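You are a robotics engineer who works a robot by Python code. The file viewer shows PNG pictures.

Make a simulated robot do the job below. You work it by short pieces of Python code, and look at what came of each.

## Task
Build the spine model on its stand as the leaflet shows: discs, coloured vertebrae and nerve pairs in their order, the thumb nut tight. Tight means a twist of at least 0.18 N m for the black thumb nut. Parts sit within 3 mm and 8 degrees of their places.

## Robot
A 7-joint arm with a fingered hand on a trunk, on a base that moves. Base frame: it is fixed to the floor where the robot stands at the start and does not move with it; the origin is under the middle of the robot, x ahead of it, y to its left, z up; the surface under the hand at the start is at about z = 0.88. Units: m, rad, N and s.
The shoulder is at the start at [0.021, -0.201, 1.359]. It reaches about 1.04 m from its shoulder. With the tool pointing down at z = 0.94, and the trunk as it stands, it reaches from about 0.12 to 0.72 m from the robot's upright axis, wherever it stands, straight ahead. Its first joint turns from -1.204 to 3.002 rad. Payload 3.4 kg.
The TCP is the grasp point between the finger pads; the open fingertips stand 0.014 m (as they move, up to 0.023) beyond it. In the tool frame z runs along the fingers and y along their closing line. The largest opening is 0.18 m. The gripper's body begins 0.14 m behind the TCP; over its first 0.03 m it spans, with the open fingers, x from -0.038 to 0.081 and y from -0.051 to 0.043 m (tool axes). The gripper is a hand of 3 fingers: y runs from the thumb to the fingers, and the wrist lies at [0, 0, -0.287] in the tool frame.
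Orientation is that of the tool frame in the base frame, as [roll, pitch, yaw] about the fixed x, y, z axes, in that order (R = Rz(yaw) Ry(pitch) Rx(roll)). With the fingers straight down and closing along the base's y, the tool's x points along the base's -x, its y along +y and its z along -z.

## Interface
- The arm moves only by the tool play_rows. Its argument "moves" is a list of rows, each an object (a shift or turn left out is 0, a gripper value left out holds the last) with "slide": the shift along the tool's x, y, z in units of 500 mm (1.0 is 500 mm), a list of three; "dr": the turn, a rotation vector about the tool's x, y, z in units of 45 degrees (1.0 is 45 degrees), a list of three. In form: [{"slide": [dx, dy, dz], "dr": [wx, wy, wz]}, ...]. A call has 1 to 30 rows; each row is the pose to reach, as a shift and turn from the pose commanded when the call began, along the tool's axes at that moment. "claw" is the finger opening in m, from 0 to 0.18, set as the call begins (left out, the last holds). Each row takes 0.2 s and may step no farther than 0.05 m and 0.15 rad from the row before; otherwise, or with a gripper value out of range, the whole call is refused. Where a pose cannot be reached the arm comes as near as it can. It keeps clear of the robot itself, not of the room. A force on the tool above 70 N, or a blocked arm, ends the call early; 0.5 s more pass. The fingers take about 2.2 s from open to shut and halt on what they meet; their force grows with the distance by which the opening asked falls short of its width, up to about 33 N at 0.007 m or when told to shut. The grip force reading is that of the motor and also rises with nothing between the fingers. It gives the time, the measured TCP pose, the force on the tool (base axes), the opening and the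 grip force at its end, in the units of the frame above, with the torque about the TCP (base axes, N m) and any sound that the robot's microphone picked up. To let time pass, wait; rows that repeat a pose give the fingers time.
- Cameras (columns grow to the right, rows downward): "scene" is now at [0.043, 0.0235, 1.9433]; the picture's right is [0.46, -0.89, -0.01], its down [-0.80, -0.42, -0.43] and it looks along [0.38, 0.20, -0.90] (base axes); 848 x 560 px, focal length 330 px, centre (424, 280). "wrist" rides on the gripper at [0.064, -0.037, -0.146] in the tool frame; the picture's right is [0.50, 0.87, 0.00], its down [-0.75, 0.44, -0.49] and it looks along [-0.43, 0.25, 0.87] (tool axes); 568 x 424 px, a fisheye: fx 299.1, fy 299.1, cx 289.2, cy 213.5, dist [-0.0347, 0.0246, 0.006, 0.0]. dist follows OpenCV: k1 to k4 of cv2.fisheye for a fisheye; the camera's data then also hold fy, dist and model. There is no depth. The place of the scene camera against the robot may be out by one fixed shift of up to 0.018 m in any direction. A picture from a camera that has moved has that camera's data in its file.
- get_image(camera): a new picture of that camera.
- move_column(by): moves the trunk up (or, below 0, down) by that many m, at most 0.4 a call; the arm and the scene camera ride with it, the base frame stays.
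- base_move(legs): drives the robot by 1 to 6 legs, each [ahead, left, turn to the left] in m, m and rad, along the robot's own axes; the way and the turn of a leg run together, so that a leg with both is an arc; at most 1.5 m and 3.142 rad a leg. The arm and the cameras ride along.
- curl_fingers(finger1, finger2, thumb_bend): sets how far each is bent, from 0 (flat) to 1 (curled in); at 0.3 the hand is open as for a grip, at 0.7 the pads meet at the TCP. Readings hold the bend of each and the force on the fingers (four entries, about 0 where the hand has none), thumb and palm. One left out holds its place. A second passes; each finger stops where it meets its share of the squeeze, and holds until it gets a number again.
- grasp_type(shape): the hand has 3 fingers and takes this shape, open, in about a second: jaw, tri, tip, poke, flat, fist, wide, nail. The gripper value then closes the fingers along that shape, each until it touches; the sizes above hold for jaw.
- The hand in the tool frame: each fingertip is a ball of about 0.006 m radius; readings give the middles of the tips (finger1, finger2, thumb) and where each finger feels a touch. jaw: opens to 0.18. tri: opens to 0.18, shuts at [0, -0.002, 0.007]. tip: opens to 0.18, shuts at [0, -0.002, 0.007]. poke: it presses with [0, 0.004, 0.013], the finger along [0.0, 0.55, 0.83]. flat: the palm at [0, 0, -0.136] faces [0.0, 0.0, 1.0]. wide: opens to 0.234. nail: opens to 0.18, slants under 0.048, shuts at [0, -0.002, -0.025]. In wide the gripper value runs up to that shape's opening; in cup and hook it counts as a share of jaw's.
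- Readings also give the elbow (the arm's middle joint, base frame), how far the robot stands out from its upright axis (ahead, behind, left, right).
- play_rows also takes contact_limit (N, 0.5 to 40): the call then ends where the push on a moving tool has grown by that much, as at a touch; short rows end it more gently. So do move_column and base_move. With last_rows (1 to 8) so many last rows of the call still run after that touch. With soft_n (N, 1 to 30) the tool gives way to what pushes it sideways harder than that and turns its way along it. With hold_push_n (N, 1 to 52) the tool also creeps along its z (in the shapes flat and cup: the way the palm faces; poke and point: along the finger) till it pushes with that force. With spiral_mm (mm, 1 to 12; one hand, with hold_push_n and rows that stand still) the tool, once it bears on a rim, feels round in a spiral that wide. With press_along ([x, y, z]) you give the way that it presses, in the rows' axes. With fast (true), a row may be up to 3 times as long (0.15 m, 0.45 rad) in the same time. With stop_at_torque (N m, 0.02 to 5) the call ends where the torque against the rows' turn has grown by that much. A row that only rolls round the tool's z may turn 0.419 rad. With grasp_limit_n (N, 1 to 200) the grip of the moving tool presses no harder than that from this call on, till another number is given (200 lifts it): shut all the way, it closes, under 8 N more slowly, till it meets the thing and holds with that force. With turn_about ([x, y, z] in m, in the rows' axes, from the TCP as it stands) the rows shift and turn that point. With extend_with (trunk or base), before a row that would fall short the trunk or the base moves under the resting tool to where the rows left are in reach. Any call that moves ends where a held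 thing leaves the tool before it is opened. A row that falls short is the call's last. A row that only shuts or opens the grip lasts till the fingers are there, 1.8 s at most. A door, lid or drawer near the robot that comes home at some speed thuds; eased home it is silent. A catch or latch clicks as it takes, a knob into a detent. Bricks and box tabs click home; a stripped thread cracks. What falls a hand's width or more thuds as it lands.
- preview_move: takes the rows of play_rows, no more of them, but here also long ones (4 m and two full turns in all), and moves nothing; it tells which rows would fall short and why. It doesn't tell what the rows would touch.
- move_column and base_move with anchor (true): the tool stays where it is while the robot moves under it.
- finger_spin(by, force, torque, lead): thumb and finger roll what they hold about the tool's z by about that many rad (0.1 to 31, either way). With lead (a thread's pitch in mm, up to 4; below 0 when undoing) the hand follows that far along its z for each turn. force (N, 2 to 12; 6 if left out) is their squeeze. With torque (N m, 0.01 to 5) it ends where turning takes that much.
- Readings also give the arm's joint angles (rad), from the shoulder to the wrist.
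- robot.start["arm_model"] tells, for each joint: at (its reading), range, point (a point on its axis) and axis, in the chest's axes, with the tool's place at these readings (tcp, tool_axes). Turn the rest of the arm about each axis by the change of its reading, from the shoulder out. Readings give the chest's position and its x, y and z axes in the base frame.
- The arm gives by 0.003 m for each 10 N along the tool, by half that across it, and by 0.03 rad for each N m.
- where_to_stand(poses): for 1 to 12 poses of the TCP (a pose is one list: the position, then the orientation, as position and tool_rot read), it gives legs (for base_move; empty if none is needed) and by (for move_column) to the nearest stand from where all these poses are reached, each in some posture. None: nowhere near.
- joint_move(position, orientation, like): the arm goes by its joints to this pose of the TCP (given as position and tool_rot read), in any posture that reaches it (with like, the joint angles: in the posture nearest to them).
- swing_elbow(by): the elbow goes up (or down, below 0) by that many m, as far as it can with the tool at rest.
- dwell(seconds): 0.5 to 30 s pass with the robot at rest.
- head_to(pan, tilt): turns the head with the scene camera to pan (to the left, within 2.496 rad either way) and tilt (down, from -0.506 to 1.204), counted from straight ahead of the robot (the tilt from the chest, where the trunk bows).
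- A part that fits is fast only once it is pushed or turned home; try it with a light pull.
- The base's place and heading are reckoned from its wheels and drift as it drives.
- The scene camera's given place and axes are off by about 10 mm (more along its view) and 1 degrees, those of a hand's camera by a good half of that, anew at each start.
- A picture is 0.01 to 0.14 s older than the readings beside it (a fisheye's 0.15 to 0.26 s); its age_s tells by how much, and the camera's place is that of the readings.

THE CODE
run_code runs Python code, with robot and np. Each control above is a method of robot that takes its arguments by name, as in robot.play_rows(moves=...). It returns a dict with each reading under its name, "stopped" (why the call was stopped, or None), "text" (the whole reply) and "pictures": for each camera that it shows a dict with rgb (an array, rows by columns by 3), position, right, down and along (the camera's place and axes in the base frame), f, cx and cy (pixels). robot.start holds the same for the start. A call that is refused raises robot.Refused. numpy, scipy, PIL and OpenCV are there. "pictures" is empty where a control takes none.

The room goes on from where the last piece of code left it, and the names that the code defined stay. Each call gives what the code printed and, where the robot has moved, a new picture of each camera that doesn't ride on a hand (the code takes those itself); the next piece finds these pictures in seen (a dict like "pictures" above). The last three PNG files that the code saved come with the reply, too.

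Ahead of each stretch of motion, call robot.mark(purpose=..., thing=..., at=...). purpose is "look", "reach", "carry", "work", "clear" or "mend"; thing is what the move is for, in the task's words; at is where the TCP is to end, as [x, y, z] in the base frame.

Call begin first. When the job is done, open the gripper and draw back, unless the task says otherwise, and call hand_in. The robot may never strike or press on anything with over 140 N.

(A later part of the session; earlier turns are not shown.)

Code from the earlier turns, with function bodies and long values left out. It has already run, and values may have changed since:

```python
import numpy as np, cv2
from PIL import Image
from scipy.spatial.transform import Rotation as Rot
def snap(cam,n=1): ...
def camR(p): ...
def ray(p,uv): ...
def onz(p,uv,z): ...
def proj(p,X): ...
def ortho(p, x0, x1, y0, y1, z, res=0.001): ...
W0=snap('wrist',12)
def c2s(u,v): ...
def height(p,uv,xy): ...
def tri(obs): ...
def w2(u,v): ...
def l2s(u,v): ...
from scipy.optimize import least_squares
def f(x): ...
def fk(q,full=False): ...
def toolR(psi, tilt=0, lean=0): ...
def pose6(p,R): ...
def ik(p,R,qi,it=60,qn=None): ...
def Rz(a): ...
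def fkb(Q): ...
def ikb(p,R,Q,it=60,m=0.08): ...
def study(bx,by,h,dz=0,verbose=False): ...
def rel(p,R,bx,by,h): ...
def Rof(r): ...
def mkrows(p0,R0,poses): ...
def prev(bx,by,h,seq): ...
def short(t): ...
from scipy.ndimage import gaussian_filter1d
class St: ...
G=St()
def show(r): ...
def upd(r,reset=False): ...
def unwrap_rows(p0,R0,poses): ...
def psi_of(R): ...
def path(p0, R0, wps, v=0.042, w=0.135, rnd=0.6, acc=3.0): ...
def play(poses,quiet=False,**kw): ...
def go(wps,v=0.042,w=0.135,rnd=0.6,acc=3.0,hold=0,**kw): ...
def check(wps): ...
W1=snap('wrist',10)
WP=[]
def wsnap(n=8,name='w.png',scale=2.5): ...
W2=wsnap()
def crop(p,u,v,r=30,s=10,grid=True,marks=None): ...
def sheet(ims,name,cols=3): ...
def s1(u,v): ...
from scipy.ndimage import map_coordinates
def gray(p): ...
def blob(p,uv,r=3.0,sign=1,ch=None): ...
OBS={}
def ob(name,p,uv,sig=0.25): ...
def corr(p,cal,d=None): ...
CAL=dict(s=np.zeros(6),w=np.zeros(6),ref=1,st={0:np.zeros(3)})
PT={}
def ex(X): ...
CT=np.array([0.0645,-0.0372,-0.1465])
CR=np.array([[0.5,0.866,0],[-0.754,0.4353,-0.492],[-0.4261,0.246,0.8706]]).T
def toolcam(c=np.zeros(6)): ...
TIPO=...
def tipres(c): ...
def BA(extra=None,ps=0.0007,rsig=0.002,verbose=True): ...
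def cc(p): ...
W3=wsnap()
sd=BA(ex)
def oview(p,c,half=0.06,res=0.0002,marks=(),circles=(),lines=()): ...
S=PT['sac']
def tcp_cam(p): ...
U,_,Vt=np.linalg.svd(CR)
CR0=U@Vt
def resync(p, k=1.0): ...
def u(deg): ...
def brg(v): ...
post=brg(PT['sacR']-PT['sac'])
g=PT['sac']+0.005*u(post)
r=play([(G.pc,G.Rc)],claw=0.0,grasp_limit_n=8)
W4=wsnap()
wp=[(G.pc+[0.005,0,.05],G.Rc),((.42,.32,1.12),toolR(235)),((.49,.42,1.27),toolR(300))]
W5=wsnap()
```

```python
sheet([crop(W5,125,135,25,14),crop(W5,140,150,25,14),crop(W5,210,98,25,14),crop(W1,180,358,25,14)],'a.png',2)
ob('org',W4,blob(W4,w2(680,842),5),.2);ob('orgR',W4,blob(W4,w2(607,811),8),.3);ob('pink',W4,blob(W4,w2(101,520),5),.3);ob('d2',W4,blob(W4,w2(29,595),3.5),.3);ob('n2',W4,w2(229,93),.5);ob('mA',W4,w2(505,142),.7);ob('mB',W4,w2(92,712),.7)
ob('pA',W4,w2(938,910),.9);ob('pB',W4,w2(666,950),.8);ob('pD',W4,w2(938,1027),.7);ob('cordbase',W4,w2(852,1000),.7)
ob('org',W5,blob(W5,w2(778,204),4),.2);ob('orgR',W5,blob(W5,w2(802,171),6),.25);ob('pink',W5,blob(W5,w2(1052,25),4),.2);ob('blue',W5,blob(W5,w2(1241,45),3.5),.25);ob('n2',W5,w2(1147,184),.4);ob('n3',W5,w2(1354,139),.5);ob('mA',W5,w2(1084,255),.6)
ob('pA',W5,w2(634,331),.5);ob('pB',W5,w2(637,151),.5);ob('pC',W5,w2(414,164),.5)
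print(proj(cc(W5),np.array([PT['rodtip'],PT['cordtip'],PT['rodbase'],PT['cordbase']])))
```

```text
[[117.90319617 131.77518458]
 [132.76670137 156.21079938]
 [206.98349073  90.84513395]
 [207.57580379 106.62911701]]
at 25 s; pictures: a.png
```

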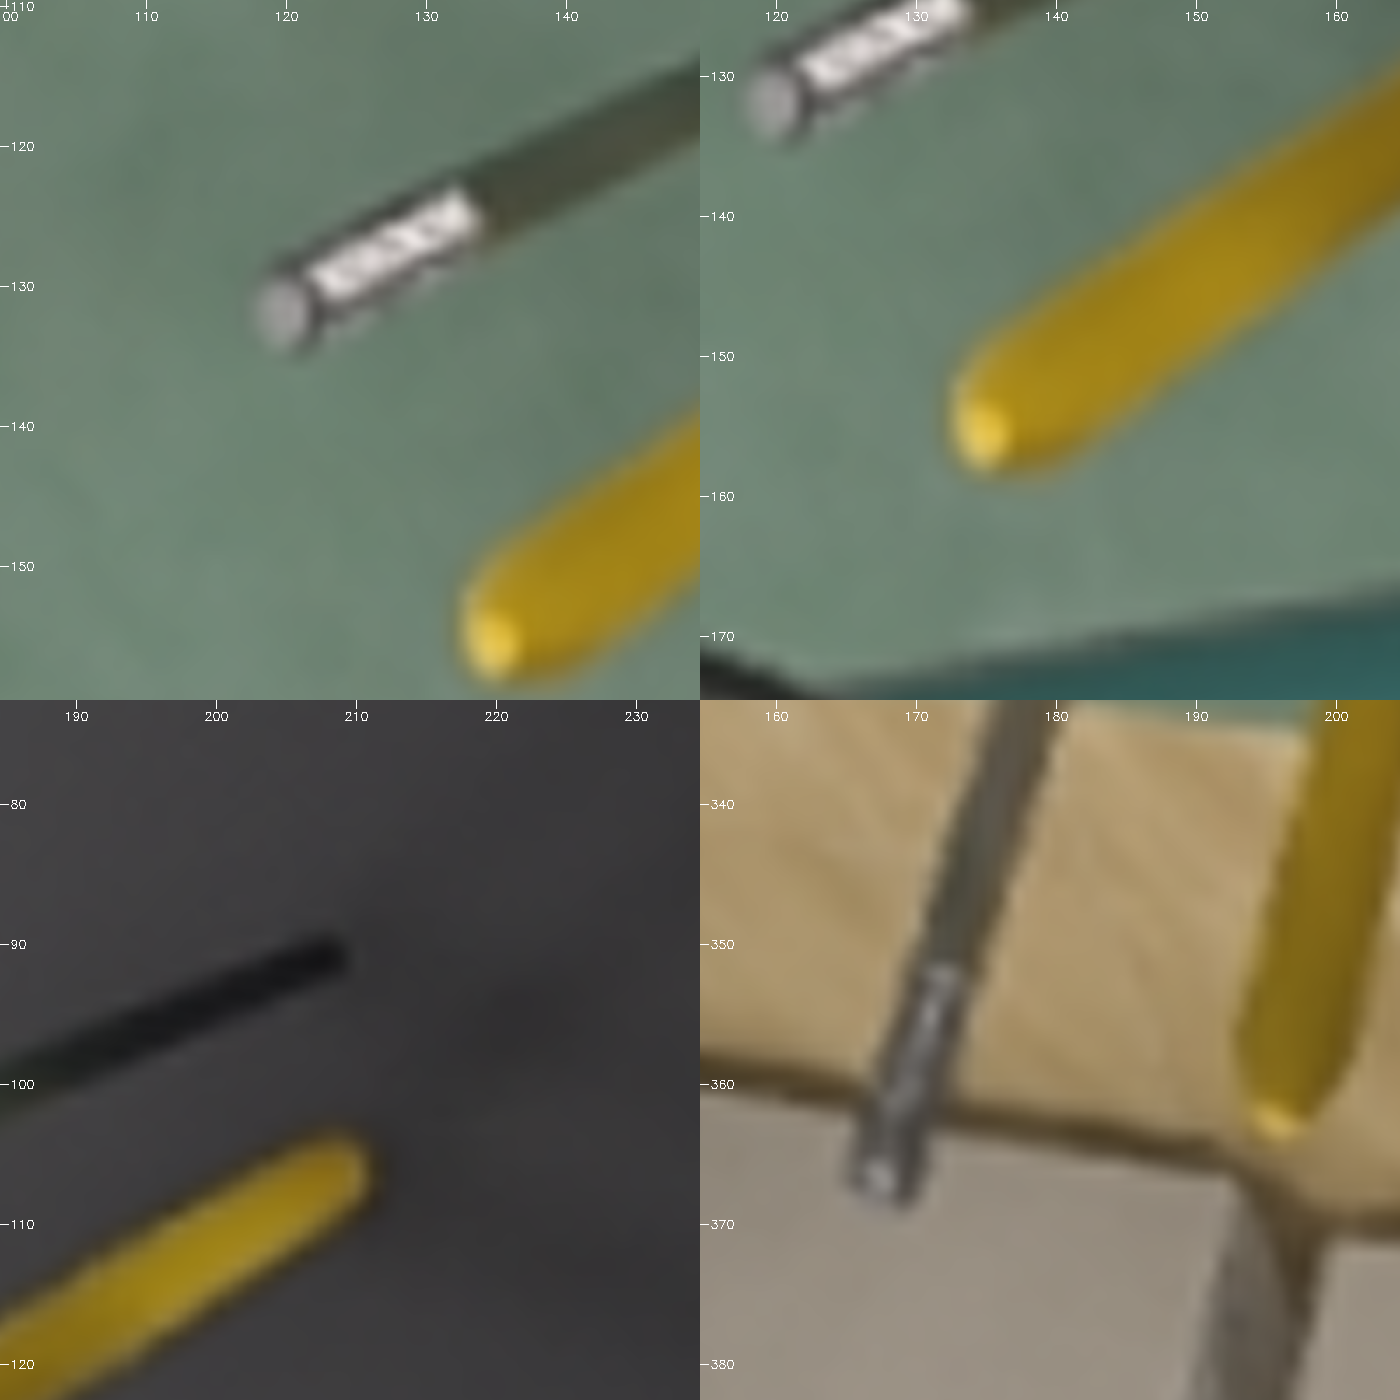

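```python
ob('rodtip',W5,(119.8,131.9),.2);ob('cordtip',W5,(134.8,155.6),.25);ob('rodbase',W5,(208.0,90.8),.3);ob('cordbase',W5,(208.3,106.1),.3)
ob('rodtip',W1,(167.4,367.8),.3);ob('cordtip',W1,(195.6,362.7),.3)
sd=BA(ex)
for k in ['sac','sacR','org','orgR','rodtip','cordtip','rodbase','cordbase','mA','tA']: print(k,PT[k].round(4),(sd[k]*1000).round(1))
def ell(cx,cy,z,a,b,t0=0,t1=360,n=None):
    n=n or max(8,int((t1-t0)/360*2*np.pi*(a+b)/2/0.001)); return ('e',cx,cy,z,a,b,t0,t1,n)
def cpts(c):
    _,cx,cy,z,a,b,t0,t1,n=c;t=np.radians(t0+(np.arange(n)+.5)/n*(t1-t0))
    if _=='e': return np.c_[cx+a*np.cos(t),cy+b*np.sin(t),np.full(n,z)],np.c_[-a*np.sin(t),b*np.cos(t),0*t]/max(a,b)
def find_edges(p,uv,nr,w):
    s=np.arange(-w-1,w+1.01,.25);im=p['rgb'].astype(float)
    if 'sp' not in p:
        from scipy.ndimage import spline_filter
        p['sp']=[spline_filter(im[...,c]) for c in range(3)]
    tg_=np.c_[-nr[:,1],nr[:,0]];pr=0
    for o in(-.7,0,.7):
        Q=uv[:,None]+nr[:,None]*s[None,:,None]+o*tg_[:,None]
        pr=pr+np.stack([map_coordinates(p['sp'][c],[Q[...,1],Q[...,0]],order=3,prefilter=False,mode='nearest') for c in range(3)],-1)/3
    g=np.linalg.norm(gaussian_filter1d(pr,2.0,axis=1,order=1,mode='nearest'),axis=2)*4
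    gg=g*np.exp(-.5*(s/(1.2*w))**2);gg[:,:4]=0;gg[:,-4:]=0
    k=gg.argmax(1);i=np.arange(len(k))
    for _ in range(3): k=np.clip(k+(g[i,k+1]>g[i,k])*1-(g[i,k-1]>g[i,k])*1,2,len(s)-3)
    a,b,c=g[i,k-1],g[i,k],g[i,k+1];ok=(b>=a)&(b>=c)&(abs(s[k])<=w)&(b>4)
    off=s[k]+.25*.5*(a-c)/np.minimum(a-2*b+c,-1e-6)
    return uv+nr*off[:,None],ok,b
def edgefit(cams,model,x0,sig,ws=(4,2.5,1.5,1.2),name=None,rad=70,sc=5,mu=None):
    # model(x,i)-> (R,t,curves) for picture i
    x=np.array(x0,float);mu=x.copy() if mu is None else np.array(mu,float);sig=np.array(sig,float)
    def P(x,i):
        R,t,cs=model(x,i);A=[cpts(c) for c in cs];X=np.concatenate([a[0] for a in A])@R.T+t;T=np.concatenate([a[1] for a in A])@R.T;return X,T
    for w in ws:
        E=[]
        for i,p in enumerate(cams):
            X,T=P(x,i);uv=proj(p,X);t=proj(p,X+1e-4*T)-uv;t/=np.linalg.norm(t,axis=1,keepdims=True);nr=np.c_[t[:,1],-t[:,0]]
            e,ok,g=find_edges(p,uv,nr,w);E.append((e,ok,nr,np.minimum(1,g/12)))
        def f(y):
            x=mu+y*sig;res=[]
            for i,(p,(e,ok,nr,g)) in enumerate(zip(cams,E)):
                d=(((proj(p,P(x,i)[0])-e)*nr).sum(1)*g)[ok]/.35;res.append(np.sign(d)*np.sqrt(np.log1p(d*d*(1.5/w)**2))*(w/1.5))
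            return np.r_[np.concatenate(res),y]
        r=least_squares(f,(x-mu)/sig,max_nfev=15);x=mu+r.x*sig
    sd=np.sqrt(np.diag(np.linalg.inv(r.jac.T@r.jac)))*sig;ims=[];info=[]
    for i,(p,(e,ok,nr,g)) in enumerate(zip(cams,E)):
        uv=proj(p,P(x,i)[0]);d=((uv-e)*nr).sum(1);good=ok&(abs(d)<.6);info.append((round(good.mean(),2),round(float(d[good].std()),2)))
        if name:
            c=(uv.max(0)+uv.min(0))/2;im=crop(p,*c,rad,sc,grid=False);u0=np.round(c)-rad
            for q,gd in zip(uv,good): cv2.circle(im,tuple(int(round(z)) for z in (q-u0+.5)*sc-.5),1,(255,0,255) if gd else (0,255,255),-1)
            ims.append(im)
    if name: sheet(ims,name,2)
    G.ims=ims
    return x,sd,info
def poseR(x): return Rot.from_rotvec([x[3],x[4],0]).as_matrix()@Rz(x[5])
# part frame: origin at the top of the rod hole, x toward the cord ring
def saccurves(s,i):
    a,b,rh,zr,ro,ri,zb,dr=s
    cs=[ell(0,0,0,b,a,-58,58,40),ell(0,0,0,b,a,122,238,40),ell(0,0,0,rh,rh,0,360,24),ell(dr,0,zr,ro,ro,-115,115,50),ell(dr,0,zr,ri,ri,0,360,36)]
    if i>=0: cs+=[ell(dr,0,zb,ri,ri,15,105,10),ell(dr,0,zb,ro,ro,-85,-55,6)]
    return cs
S=PT['sac']
def m(x,i): return poseR(np.r_[x[:3],0,0,x[3]]),x[:3],saccurves(x[4:],0 if i==2 else -1)
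x,sdv,info=edgefit([cc(W1),cc(W2),cc(W3)],m,np.r_[S,np.radians(-15),.031,.018,.0035,-.006,.0135,.006,-.028,.028],[.002]*3+[.03]+[.002]*6+[.004,.001],name='a.png',rad=50,sc=7)
print(x.round(4),sdv.round(4),info);SACX=x
```

```text
cost 54.55262713205585 n 368 s [ 0.0219  0.0203 -0.0194  0.0094  0.0059 -0.0099] 
w [-0.0004 -0.0044  0.0043 -0.0063  0.0036  0.0136] +- [0.0016 0.0017 0.0019 0.0003 0.0003 0.0005] {0: array([-0.00404029,  0.00140958, -0.01126342])} 
tips [ 0.8  0.4  0.7 -0.8 -0.3  0.2  0.6  0.2  1.4 -0.3 -0.9 -1.2 -1.1  1.4
 -0.3 -1.5 -0.3  1.7]
s [-1.1 -0.3 -0.5 -0.1 -0.2  0.4] rms 0.47 []
s [ 0.8 -0.3  0.7  0.1  0.1 -0.4] rms 0.41 []
w [-0.3  0.4 -1.6 -0.   0.1 -0. ] rms 0.67 []
w [-0.9 -0.6 -0.6  0.2  0.1 -0.1] rms 0.58 []
w [-0.7 -0.4  2.5 -0.4 -0.7 -0.3] rms 0.44 []
w [ 1.6 -0.6 -0.3 -0.2  0.2  0.4] rms 0.61 []
w [ 0.5  0.8 -0.2  0.3  0.1  0.3] rms 0.40 []
w [-0.9  0.3 -0.5  0.1  0.2 -0.3] rms 0.24 []
sac [0.3718 0.2867 0.9427] [0.5 0.5 1. ]
sacR [0.3987 0.2795 0.9361] [0.5 0.5 1.1]
org [0.5045 0.3806 0.9079] [0.5 0.6 1. ]
orgR [0.5158 0.3551 0.9021] [0.6 0.6 1. ]
rodtip [0.5805 0.5365 1.1914] [0.7 1.  0.9]
cordtip [0.5569 0.5506 1.1725] [0.7 1.  0.8]
rodbase [0.581  0.5366 0.9015] [0.9 1.  1.3]
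cordbase [0.5576 0.5513 0.9018] [0.9 1.  1.3]
mA [0.3706 0.1921 0.8864] [0.6 0.7 1.5]
tA [0.4159 0.9058 0.8832] [1.8 3.  1.9]
[ 0.3718  0.2868  0.9427 -0.2611  0.0302  0.0169  0.0034 -0.0063  0.0134
  0.006  -0.036   0.0279] [0.     0.     0.0001 0.002  0.0002 0.     0.     0.0002 0.     0.
 0.0006 0.0001] [(np.float64(0.83), 0.21), (np.float64(0.87), 0.2), (np.float64(0.91), 0.2)]
at 25 s; pictures: a.png
```

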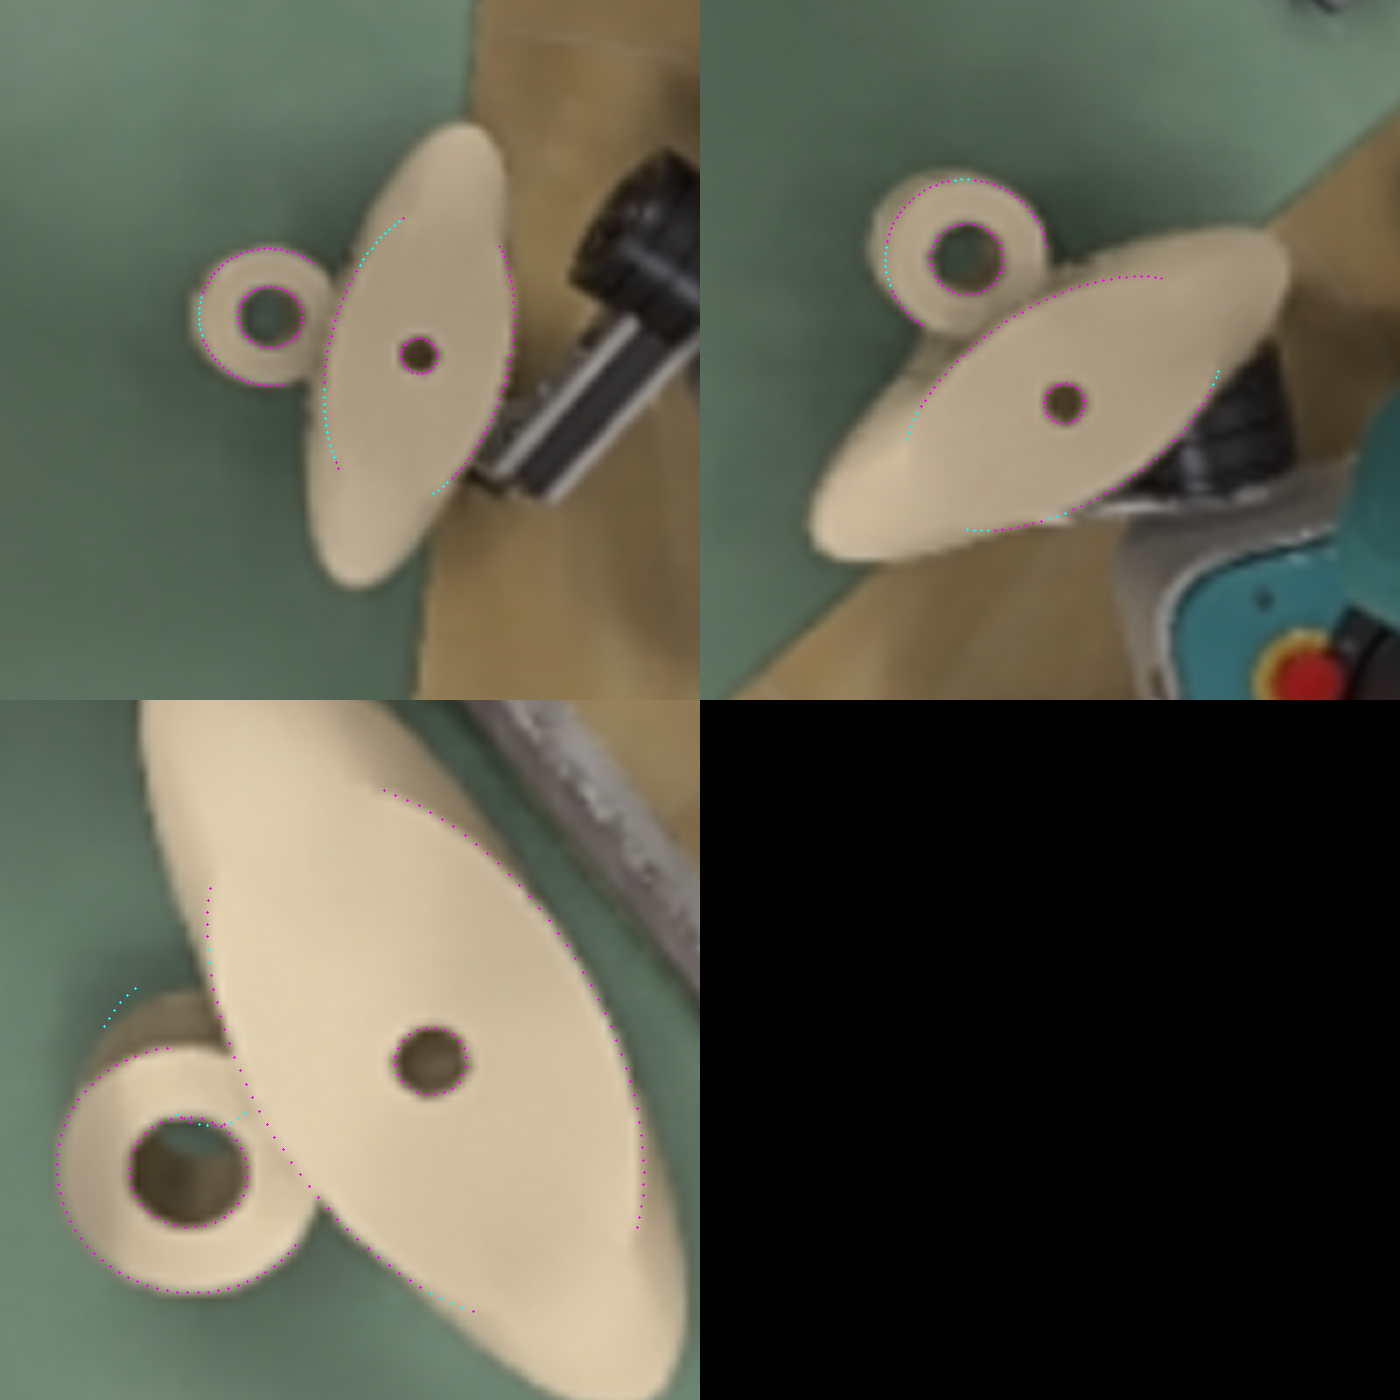

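```python
x0=SACX.copy();x0[10]=-0.0255
x,sdv,info=edgefit([cc(W1),cc(W2),cc(W3)],m,x0,[.002]*3+[.03]+[.002]*6+[.004,.001],ws=(2,1.5,1.2),name='a.png',rad=50,sc=7)
print(x.round(4),info);SACX=x;SS=x[4:];ims=[G.ims[2]]
def camtool(p):
    q=dict(p);q.update({k:v for k,v in toolcam(CAL['w']).items() if k in('position','right','down','along')});return q
# in-hand frame: like the world when the tool points down with psi=0 (x = tool x, y = -tool y, z = -tool z)
FL=np.diag([1.,-1,-1])
def handcam(p):
    q=camtool(p)
    for k in('position','right','down','along'): q[k]=FL@q[k]
    return q
def hand2world(p):
    q=cc(p);h=handcam(p);R=camR(q)@camR(h).T;return R,np.array(q['position'])-R@h['position']
Rh,th=hand2world(W4);X=Rh.T@(SACX[:3]-th);Rp=Rh.T@Rz(SACX[3]);print('as it stood',X.round(4),Rp[:,2].round(4),brg(Rp[:,0]))
x0=np.r_[X,0,0,np.radians(brg(Rp[:,0]))]
for w,dx in((W4,[.001,0,0,0,0,0]),(W5,[.002,.001,0,0,0,.05])):
    x,sdv,info=edgefit([handcam(w)],lambda x,i:(poseR(x),x[:3],saccurves(SS,0)),x0+dx,[.004]*3+[.08]*3,name='a.png',rad=70,sc=5);ims+=G.ims
    print(x[:3].round(4),np.degrees(x[3:]).round(2),sdv[:3].round(4),np.degrees(sdv[3:]).round(2),info)
HX=x
sheet(ims,'a.png',2)
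```

```text
[ 0.3718  0.2868  0.9427 -0.2611  0.0302  0.0169  0.0034 -0.0063  0.0134
  0.006  -0.0258  0.0279] [(np.float64(0.83), 0.2), (np.float64(0.86), 0.19), (np.float64(0.96), 0.19)]
as it stood [ 0.0048 -0.0028  0.0058] [-6.0e-04 -1.3e-03  1.0e+00] 149.70826084448248
[ 0.0055 -0.004   0.0052] [  0.44   1.49 149.15] [0.0001 0.0001 0.0002] [0.23 0.17 0.1 ] [(np.float64(0.96), 0.23)]
[ 0.0068 -0.0048  0.0054] [  1.59   2.78 152.09] [0.0001 0.0001 0.0002] [0.21 0.16 0.1 ] [(np.float64(0.95), 0.19)]
at 25 s; pictures: a.png
```

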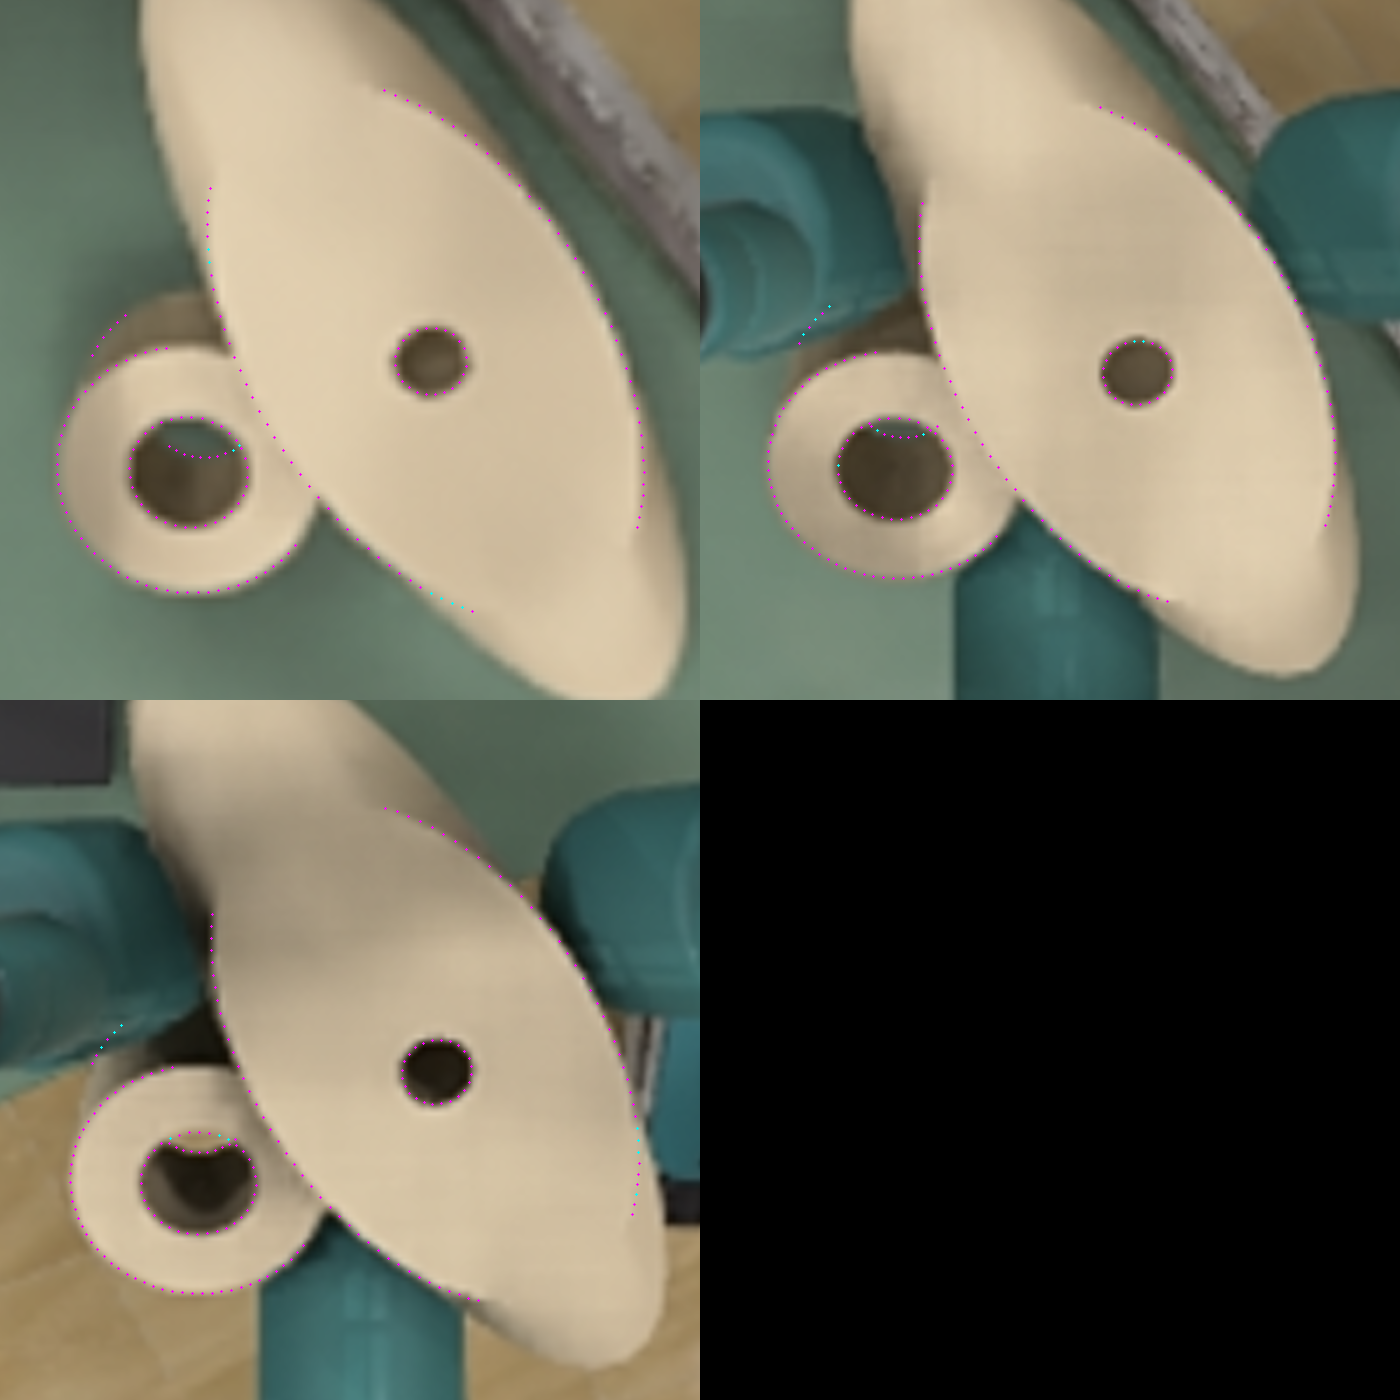

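```python
def tool_for(Xw,yaw,hx):
    Rh=Rz(np.radians(yaw))@poseR(hx).T; return np.array(Xw)-Rh@hx[:3],Rh@FL
POST=brg(PT['cordtip']-PT['rodtip']);print(POST)
T=PT['rodtip']+[0,0,.073]+0.025*u(215)
p,R=tool_for(T,POST,HX)
go([(p,R)],hold=1)
W6=wsnap();W6['kind']='w';W6['st']=1
x,sdv,info=edgefit([handcam(W6)],lambda x,i:(poseR(x),x[:3],saccurves(SS,0)),HX,[.004]*3+[.08]*3,name='a.png',rad=70,sc=5)
print(x[:3].round(4),np.degrees(x[3:]).round(2),info);HX=x
def showpred(p,names,name='b.png',r=16,s=12,cols=4):
    ims=[]
    for k in names:
        uv=proj(cc(p),PT[k]);print(k,uv.round(1),end='; ')
        if 0<uv[0]<p['rgb'].shape[1] and 0<uv[1]<p['rgb'].shape[0]:
            im=crop(p,*uv,r,s,marks=[uv]);cv2.putText(im,k,(30,2*r*s-10),0,.7,(255,255,255));ims.append(im)
    sheet(ims,name,cols)
showpred(W6,['rodtip','cordtip','rodbase','cordbase','pA','pB','pC','pD','org','orgR','d1','n1','n2','pink','d2','mA','mB','tA'])
```

```text
149.15341947360906
t 27.0 p [0.5514, 0.528, 1.257] psi 357.1 z [ 0.0474 -0.032  -0.9984] F [-0.4, 0.8, -0.8] T [0.02, 0.05, 0.03] gap 0.0393 7.9 stop None
[ 0.0091 -0.0018  0.0086] [  0.48   3.82 150.42] [(np.float64(0.96), 0.22)]
rodtip [301.7 111.6]; cordtip [268.5 127.4]; rodbase [286.2  86.4]; cordbase [271.6  95.1]; pA [272.6 148.2]; pB [337.2 111.8]; pC [288.4  31.2]; pD [222.2  73.1]; org [346.3 166.9]; orgR [360.4 166.7]; d1 [432.1  70.7]; n1 [417.7 120.8]; n2 [415.3 254.3]; pink [445.1 204.6]; d2 [475.7 170.1]; mA [383.  252.5]; mB [477.3 131.6]; tA [77.9 99.2];
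at 27 s; pictures: scene, w.png, a.png, b.png
```

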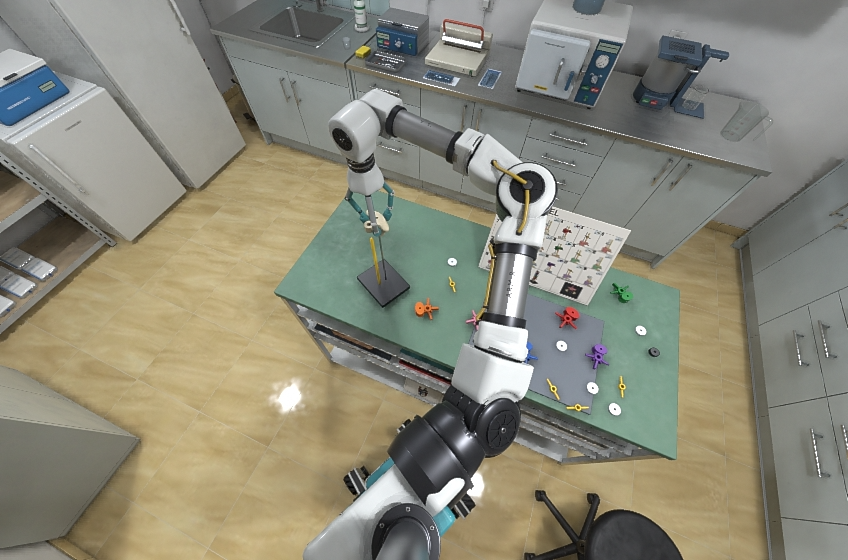

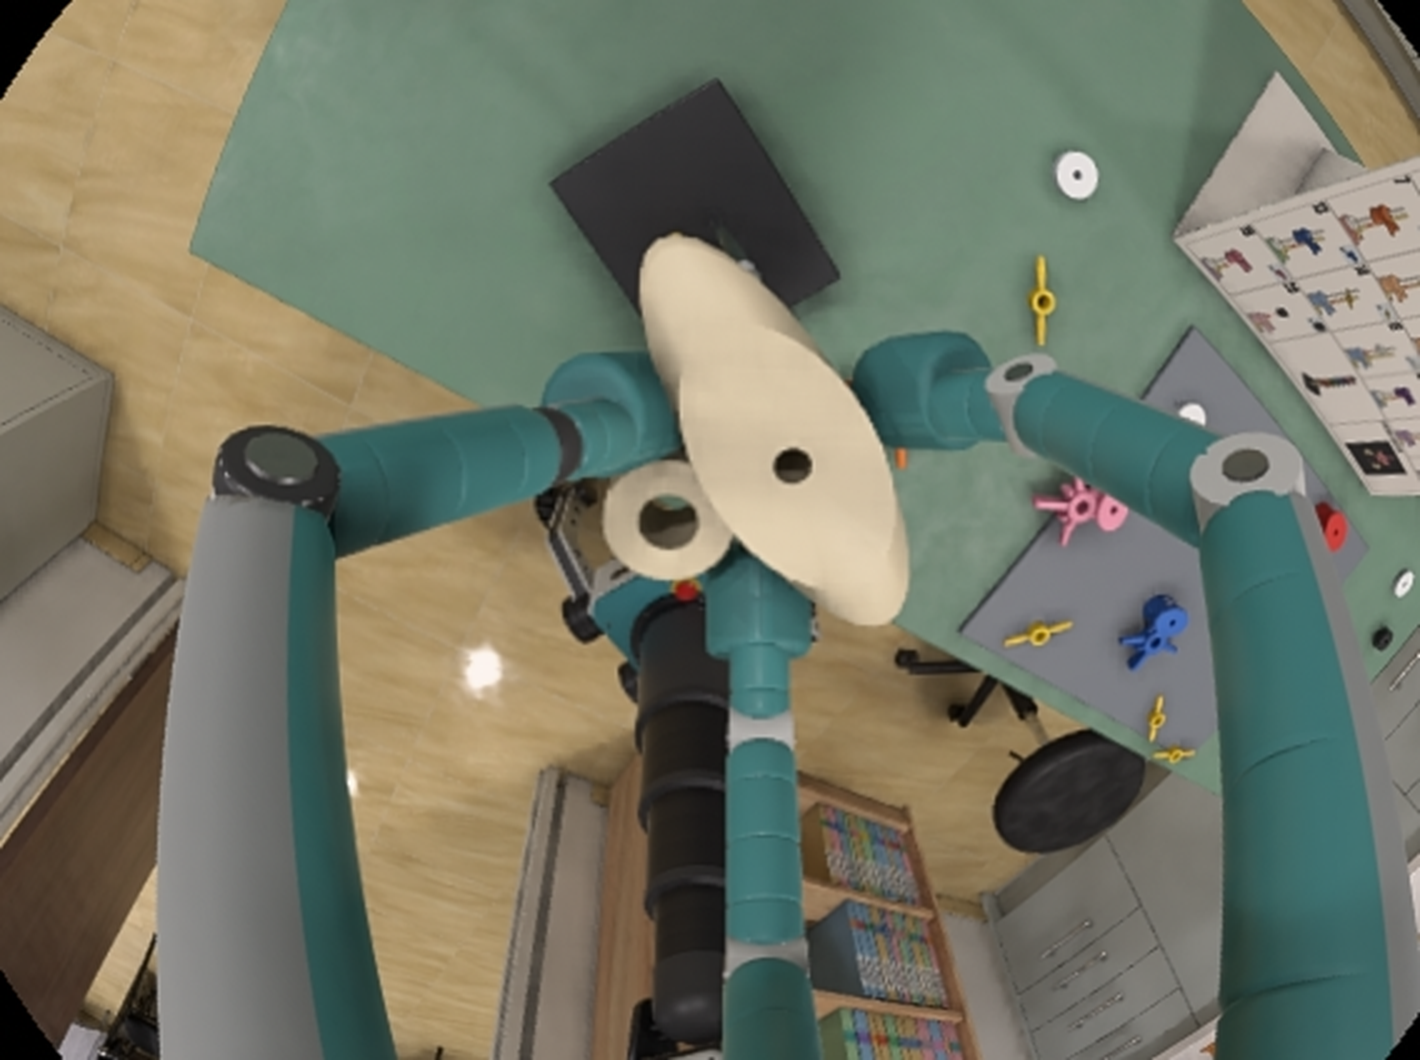

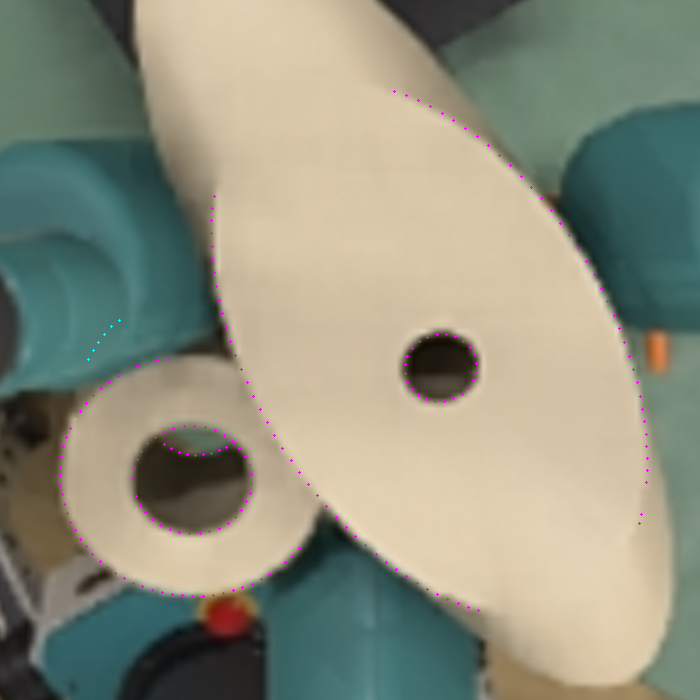

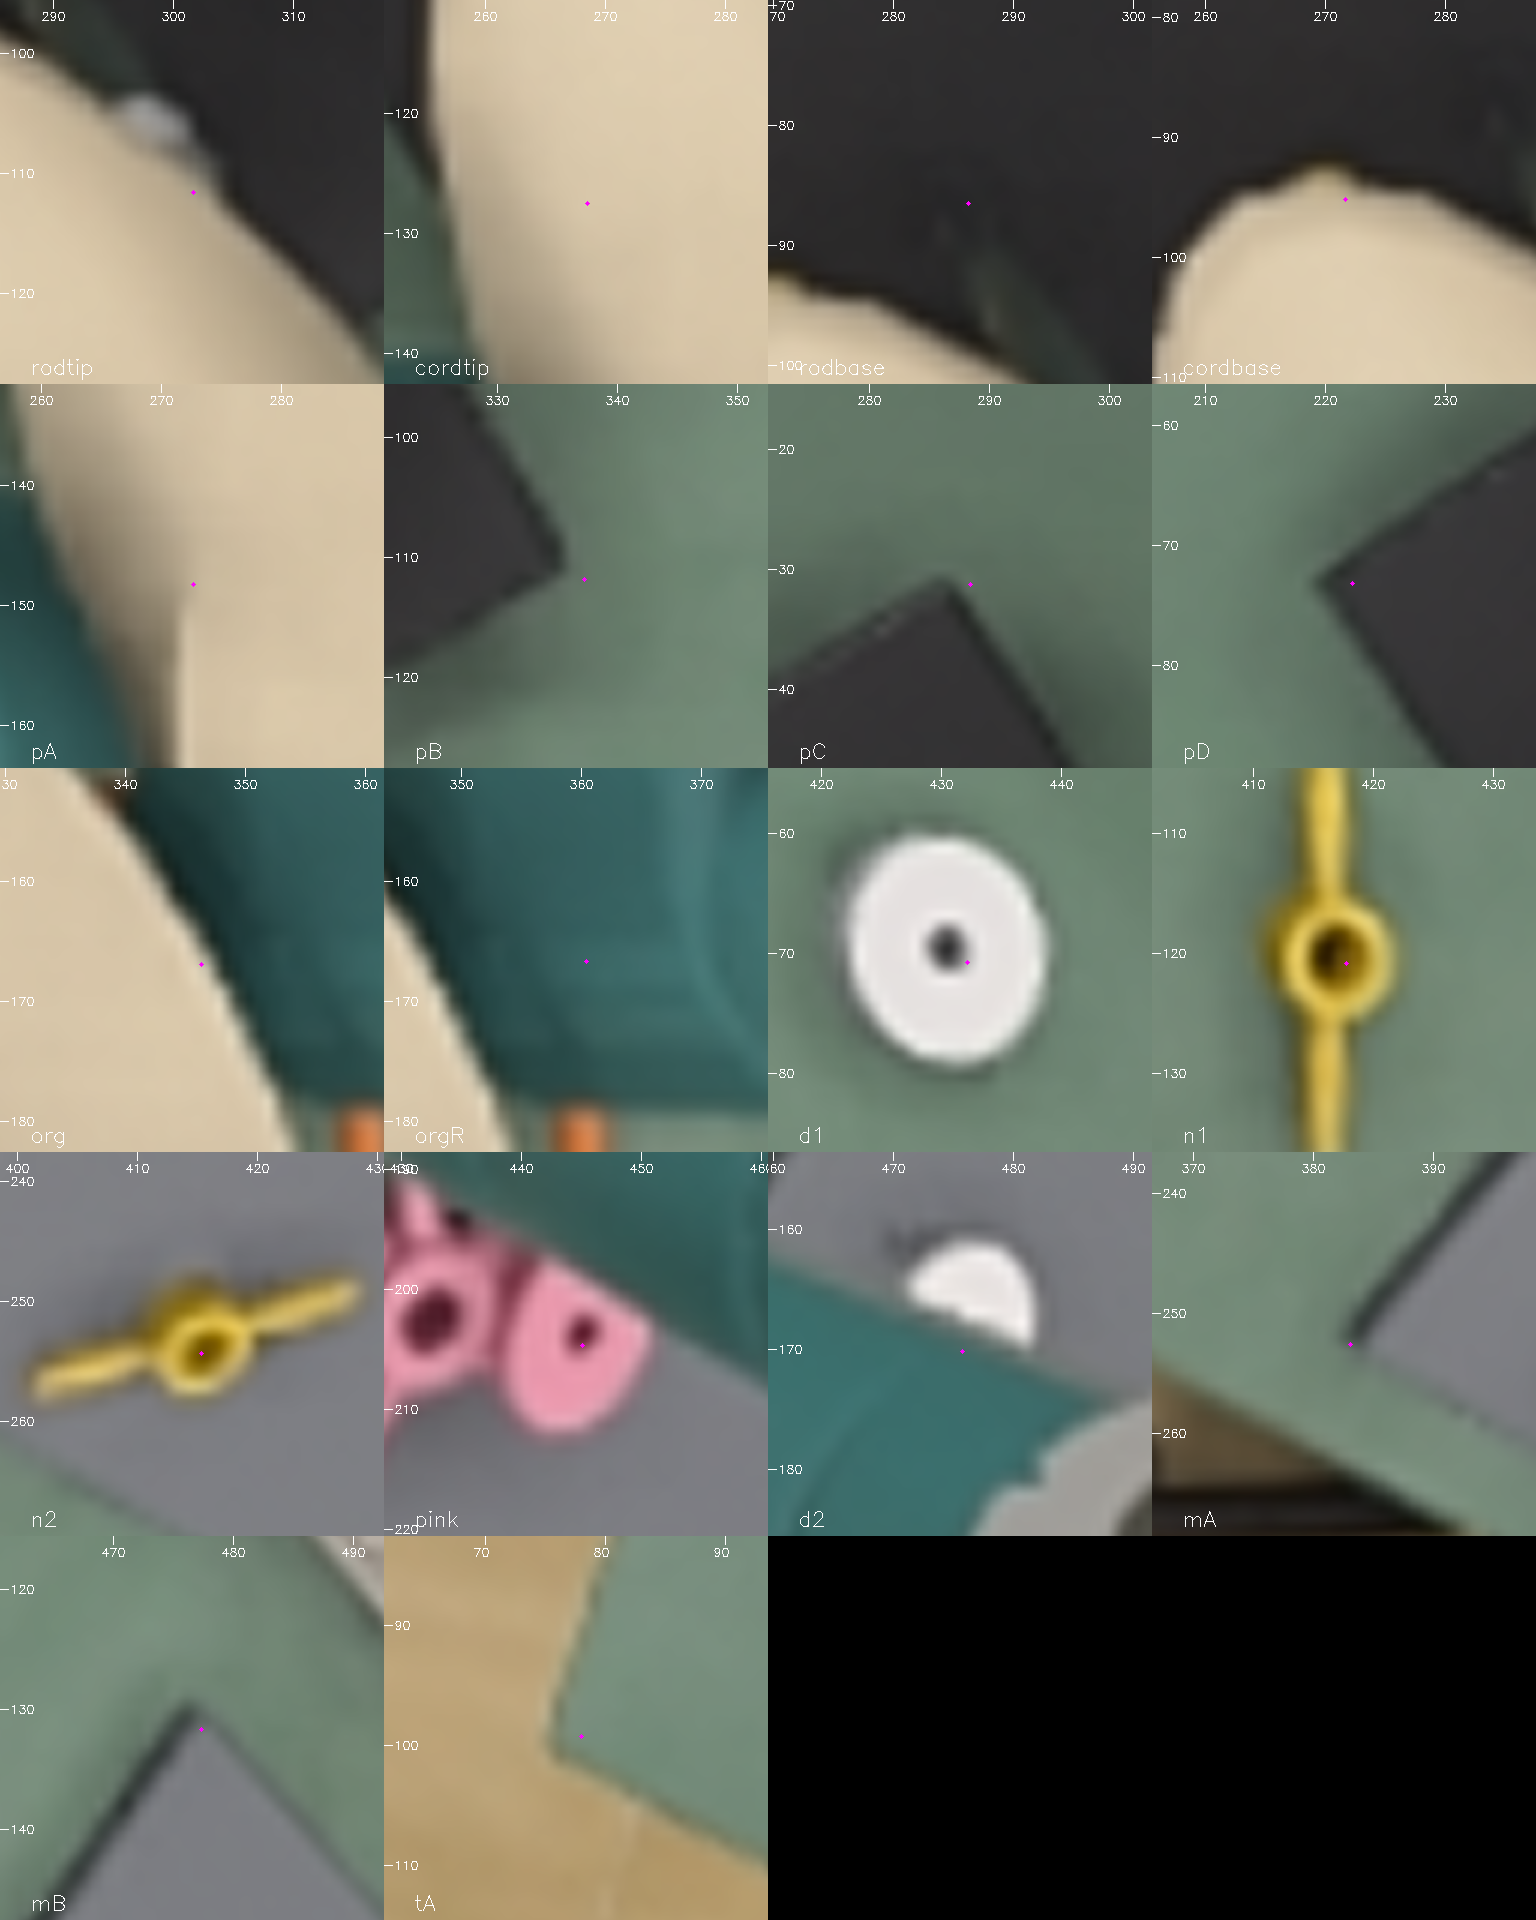

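```python
ob('rodtip',W6,(298.4,106.6),.4);ob('pB',W6,(335.9,111.0),.3);ob('pC',W6,(286.3,30.4),.3);ob('pD',W6,(218.8,73.0),.3);ob('d1',W6,blob(W6,(430.5,69.4),3.5),.15);ob('n1',W6,(417.1,120.8),.3);ob('n2',W6,(415.6,254.3),.3)
ob('pink',W6,blob(W6,(445.2,203.6),3),.2);ob('mA',W6,(382.8,253),.5);ob('mB',W6,(476.5,129.4),.5);ob('tA',W6,(75.2,100.7),.4);ob('blue',W6,blob(W6,w2(1172,622),2.5),.25);ob('rodbase',W6,(284.3,87),.8)
ob('n3',W6,w2(1157,718),.5);ob('n4',W6,w2(1175,755),.5);ob('red',W6,blob(W6,w2(1335,531),2.2),.4);ob('d6',W6,w2(1404,583),.5)
sd=BA(ex)
for k in ['sac','sacR','org','orgR','rodtip','cordtip','rodbase','cordbase','mA','tA','pA','pB','pC','pD']: print(k,PT[k].round(4),(sd[k]*1000).round(1))
for k in ['rodtip','cordtip','rodbase']: print(k,[(proj(cc(o[0]),PT[k])-o[1]).round(1) for o in OBS[k]])
w=snap('wrist',4)
x,sdv,info=edgefit([handcam(w)],lambda x,i:(poseR(x),x[:3],saccurves(SS,0)),HX,[.004]*3+[.08]*3)
print(x[:3].round(4),np.degrees(x[3:]).round(2),info,w['position'],W6['position'])
```

```text
cost 82.64021033763308 n 408 s [ 0.0218  0.0183 -0.0198  0.0102  0.0056 -0.0126] 
w [ 0.0005 -0.0031  0.0052 -0.0066  0.0038  0.0136] +- [0.0013 0.0014 0.0017 0.0003 0.0003 0.0004] {0: array([-0.00320111, -0.00168492, -0.00968901])} 
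tips [ 0.8  0.3  0.8 -0.8 -0.3  0.2  0.7  0.1  1.5 -0.3 -0.7 -1.2 -1.   1.4
 -0.1 -1.5 -0.2  1.7]
s [-0.4 -0.1 -0.9 -0.1 -0.1  0.3] rms 0.51 []
s [ 0.1 -0.4  1.   0.2  0.  -0.3] rms 0.38 []
w [ 0.7 -0.2 -1.   0.2  0.2 -0.1] rms 0.74 []
w [ 0.5 -0.7 -0.   0.4  0.2 -0. ] rms 0.68 []
w [-1.3 -0.4  3.7 -0.7 -0.6 -0.2] rms 0.56 []
w [ 0.8 -0.1  1.  -0.4  0.3  0.3] rms 0.59 []
w [2.3 1.4 0.  1.2 0.5 1.1] rms 0.55 []
w [-1.4 -3.3 -5.1 -0.8 -0.6 -0.8] rms 0.76 []
w [-1.3  0.   0.1  0.1  0.1 -0.4] rms 0.26 []
sac [0.3717 0.287  0.9417] [0.4 0.4 0.9]
sacR [0.3987 0.2797 0.9351] [0.5 0.5 1.1]
org [0.5047 0.3812 0.9068] [0.5 0.5 0.9]
orgR [0.5161 0.3557 0.9009] [0.5 0.5 0.9]
rodtip [0.5818 0.539  1.1897] [0.5 0.6 0.7]
cordtip [0.5577 0.5525 1.1716] [0.6 0.8 0.8]
rodbase [0.5817 0.5383 0.8997] [0.7 0.7 1.1]
cordbase [0.5582 0.553  0.9   ] [0.7 0.8 1.1]
mA [0.3704 0.1918 0.8851] [0.6 0.7 1.2]
tA [0.415  0.9099 0.8818] [1.4 1.7 1.6]
pA [0.476  0.5113 0.8995] [0.7 0.8 1.1]
pB [0.5826 0.4427 0.8997] [0.7 0.6 1. ]
pC [0.6672 0.5771 0.8996] [0.9 0.8 1.1]
pD [0.5583 0.6443 0.8993] [0.9 0.9 1.1]
rodtip [array([-0. ,  0.5]), array([-0.5,  0.2]), array([-0.2, -0.1]), array([ 0.1, -0.2]), array([-0.1,  0.7])]
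cordtip [array([ 0.3, -0.3]), array([-0. , -0.1]), array([-0.2,  0.1]), array([-0.,  0.]), array([-0.1,  0. ])]
rodbase [array([0.4, 0.1]), array([0.2, 0.3]), array([0.3, 0. ]), array([-0.1,  0. ]), array([ 0. , -1.2])]
[ 0.009  -0.0017  0.0086] [  0.4    3.73 150.41] [(np.float64(0.97), 0.22)] [0.6101 0.5651 1.4061] [0.6101 0.5651 1.4061]
at 27 s; pictures: none, as the robot has not moved
```

```python
def relmove(w,Xw,yaw,hx,base=None):
    # commanded pose that brings the held part to Xw, as a change from the pose at picture w
    Rh,th=hand2world(w);p,R=tool_for(Xw,yaw,hx);pc,Rc=base or w['cmd']
    return pc+(p-th),R@(Rh@FL).T@Rc
def partw(w,hx):
    Rh,th=hand2world(w);return Rh@hx[:3]+th,Rh@poseR(hx)
W6['cmd']=(G.pc.copy(),G.Rc.copy())
def wsnap(n=8,name='w.png',scale=2.5):
    p=snap('wrist',n); p['r']=G.r; p['P']=np.array(G.r['position']); p['R']=Rof(G.r); p['kind']='w';p['st']=G.st;p['cmd']=(G.pc.copy(),G.Rc.copy());WP.append(p)
    if name: Image.fromarray(p['rgb']).resize((int(568*scale),int(424*scale)),Image.LANCZOS).save(name)
    return p
G.st=1
POST=brg(PT['cordtip']-PT['rodtip']);print(POST,brg(PT['pD']-PT['pC']),brg(PT['pA']-PT['pB']),brg(PT['pD']-PT['pA'])+90,brg(PT['pC']-PT['pB'])+90)
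POST=148.6
tip=onz(cc(W6),(298.3,106.7),PT['rodtip'][2]);print(tip,partw(W6,HX)[0])
p,R=relmove(W6,tip+[0,0,.067],POST,HX)
go([(p,R)],v=0.015,hold=1,grasp_limit_n=5)
W7=wsnap()
x,sdv,info=edgefit([handcam(W7)],lambda x,i:(poseR(x),x[:3],saccurves(SS,0)),HX,[.004]*3+[.08]*3,name='a.png',rad=70,sc=5)
print(x[:3].round(4),np.degrees(x[3:]).round(2),info);HX=x
showpred(W7,['rodtip','rodbase','pB','pC','pD','d1','n1','n2','pink','mA','mB','tA'])
print(G.r['finger forces'])
```

```text
150.8338946221104 148.2916174629072 147.21957473972967 148.26128608405358 147.80881101449125
[0.58220398 0.53921297 1.18970122] [0.55868194 0.52420983 1.26597136]
t 28.1 p [0.575, 0.5427, 1.2486] psi 358.7 z [ 0.0646 -0.0141 -0.9978] F [-0.1, -0.1, -0.9] T [0.02, 0.02, 0.01] gap 0.0392 5.0 stop None
[ 0.0086 -0.0014  0.0085] [  0.44   2.57 150.13] [(np.float64(0.95), 0.19)]
rodtip [304.4 150. ]; rodbase [288.5 106.9]; pB [338.8 133.5]; pC [292.4  50.8]; pD [223.8  91.4]; d1 [434.5  93.4]; n1 [418.8 144.3]; n2 [411.9 273.9]; pink [442.9 226.1]; mA [379.9 271.5]; mB [477.3 153.6]; tA [ 79.  111.1]; [6.7, 2.9, 0.0, 0.1, 4.6, 0.0]
at 28 s; pictures: scene, w.png, a.png, b.png
```

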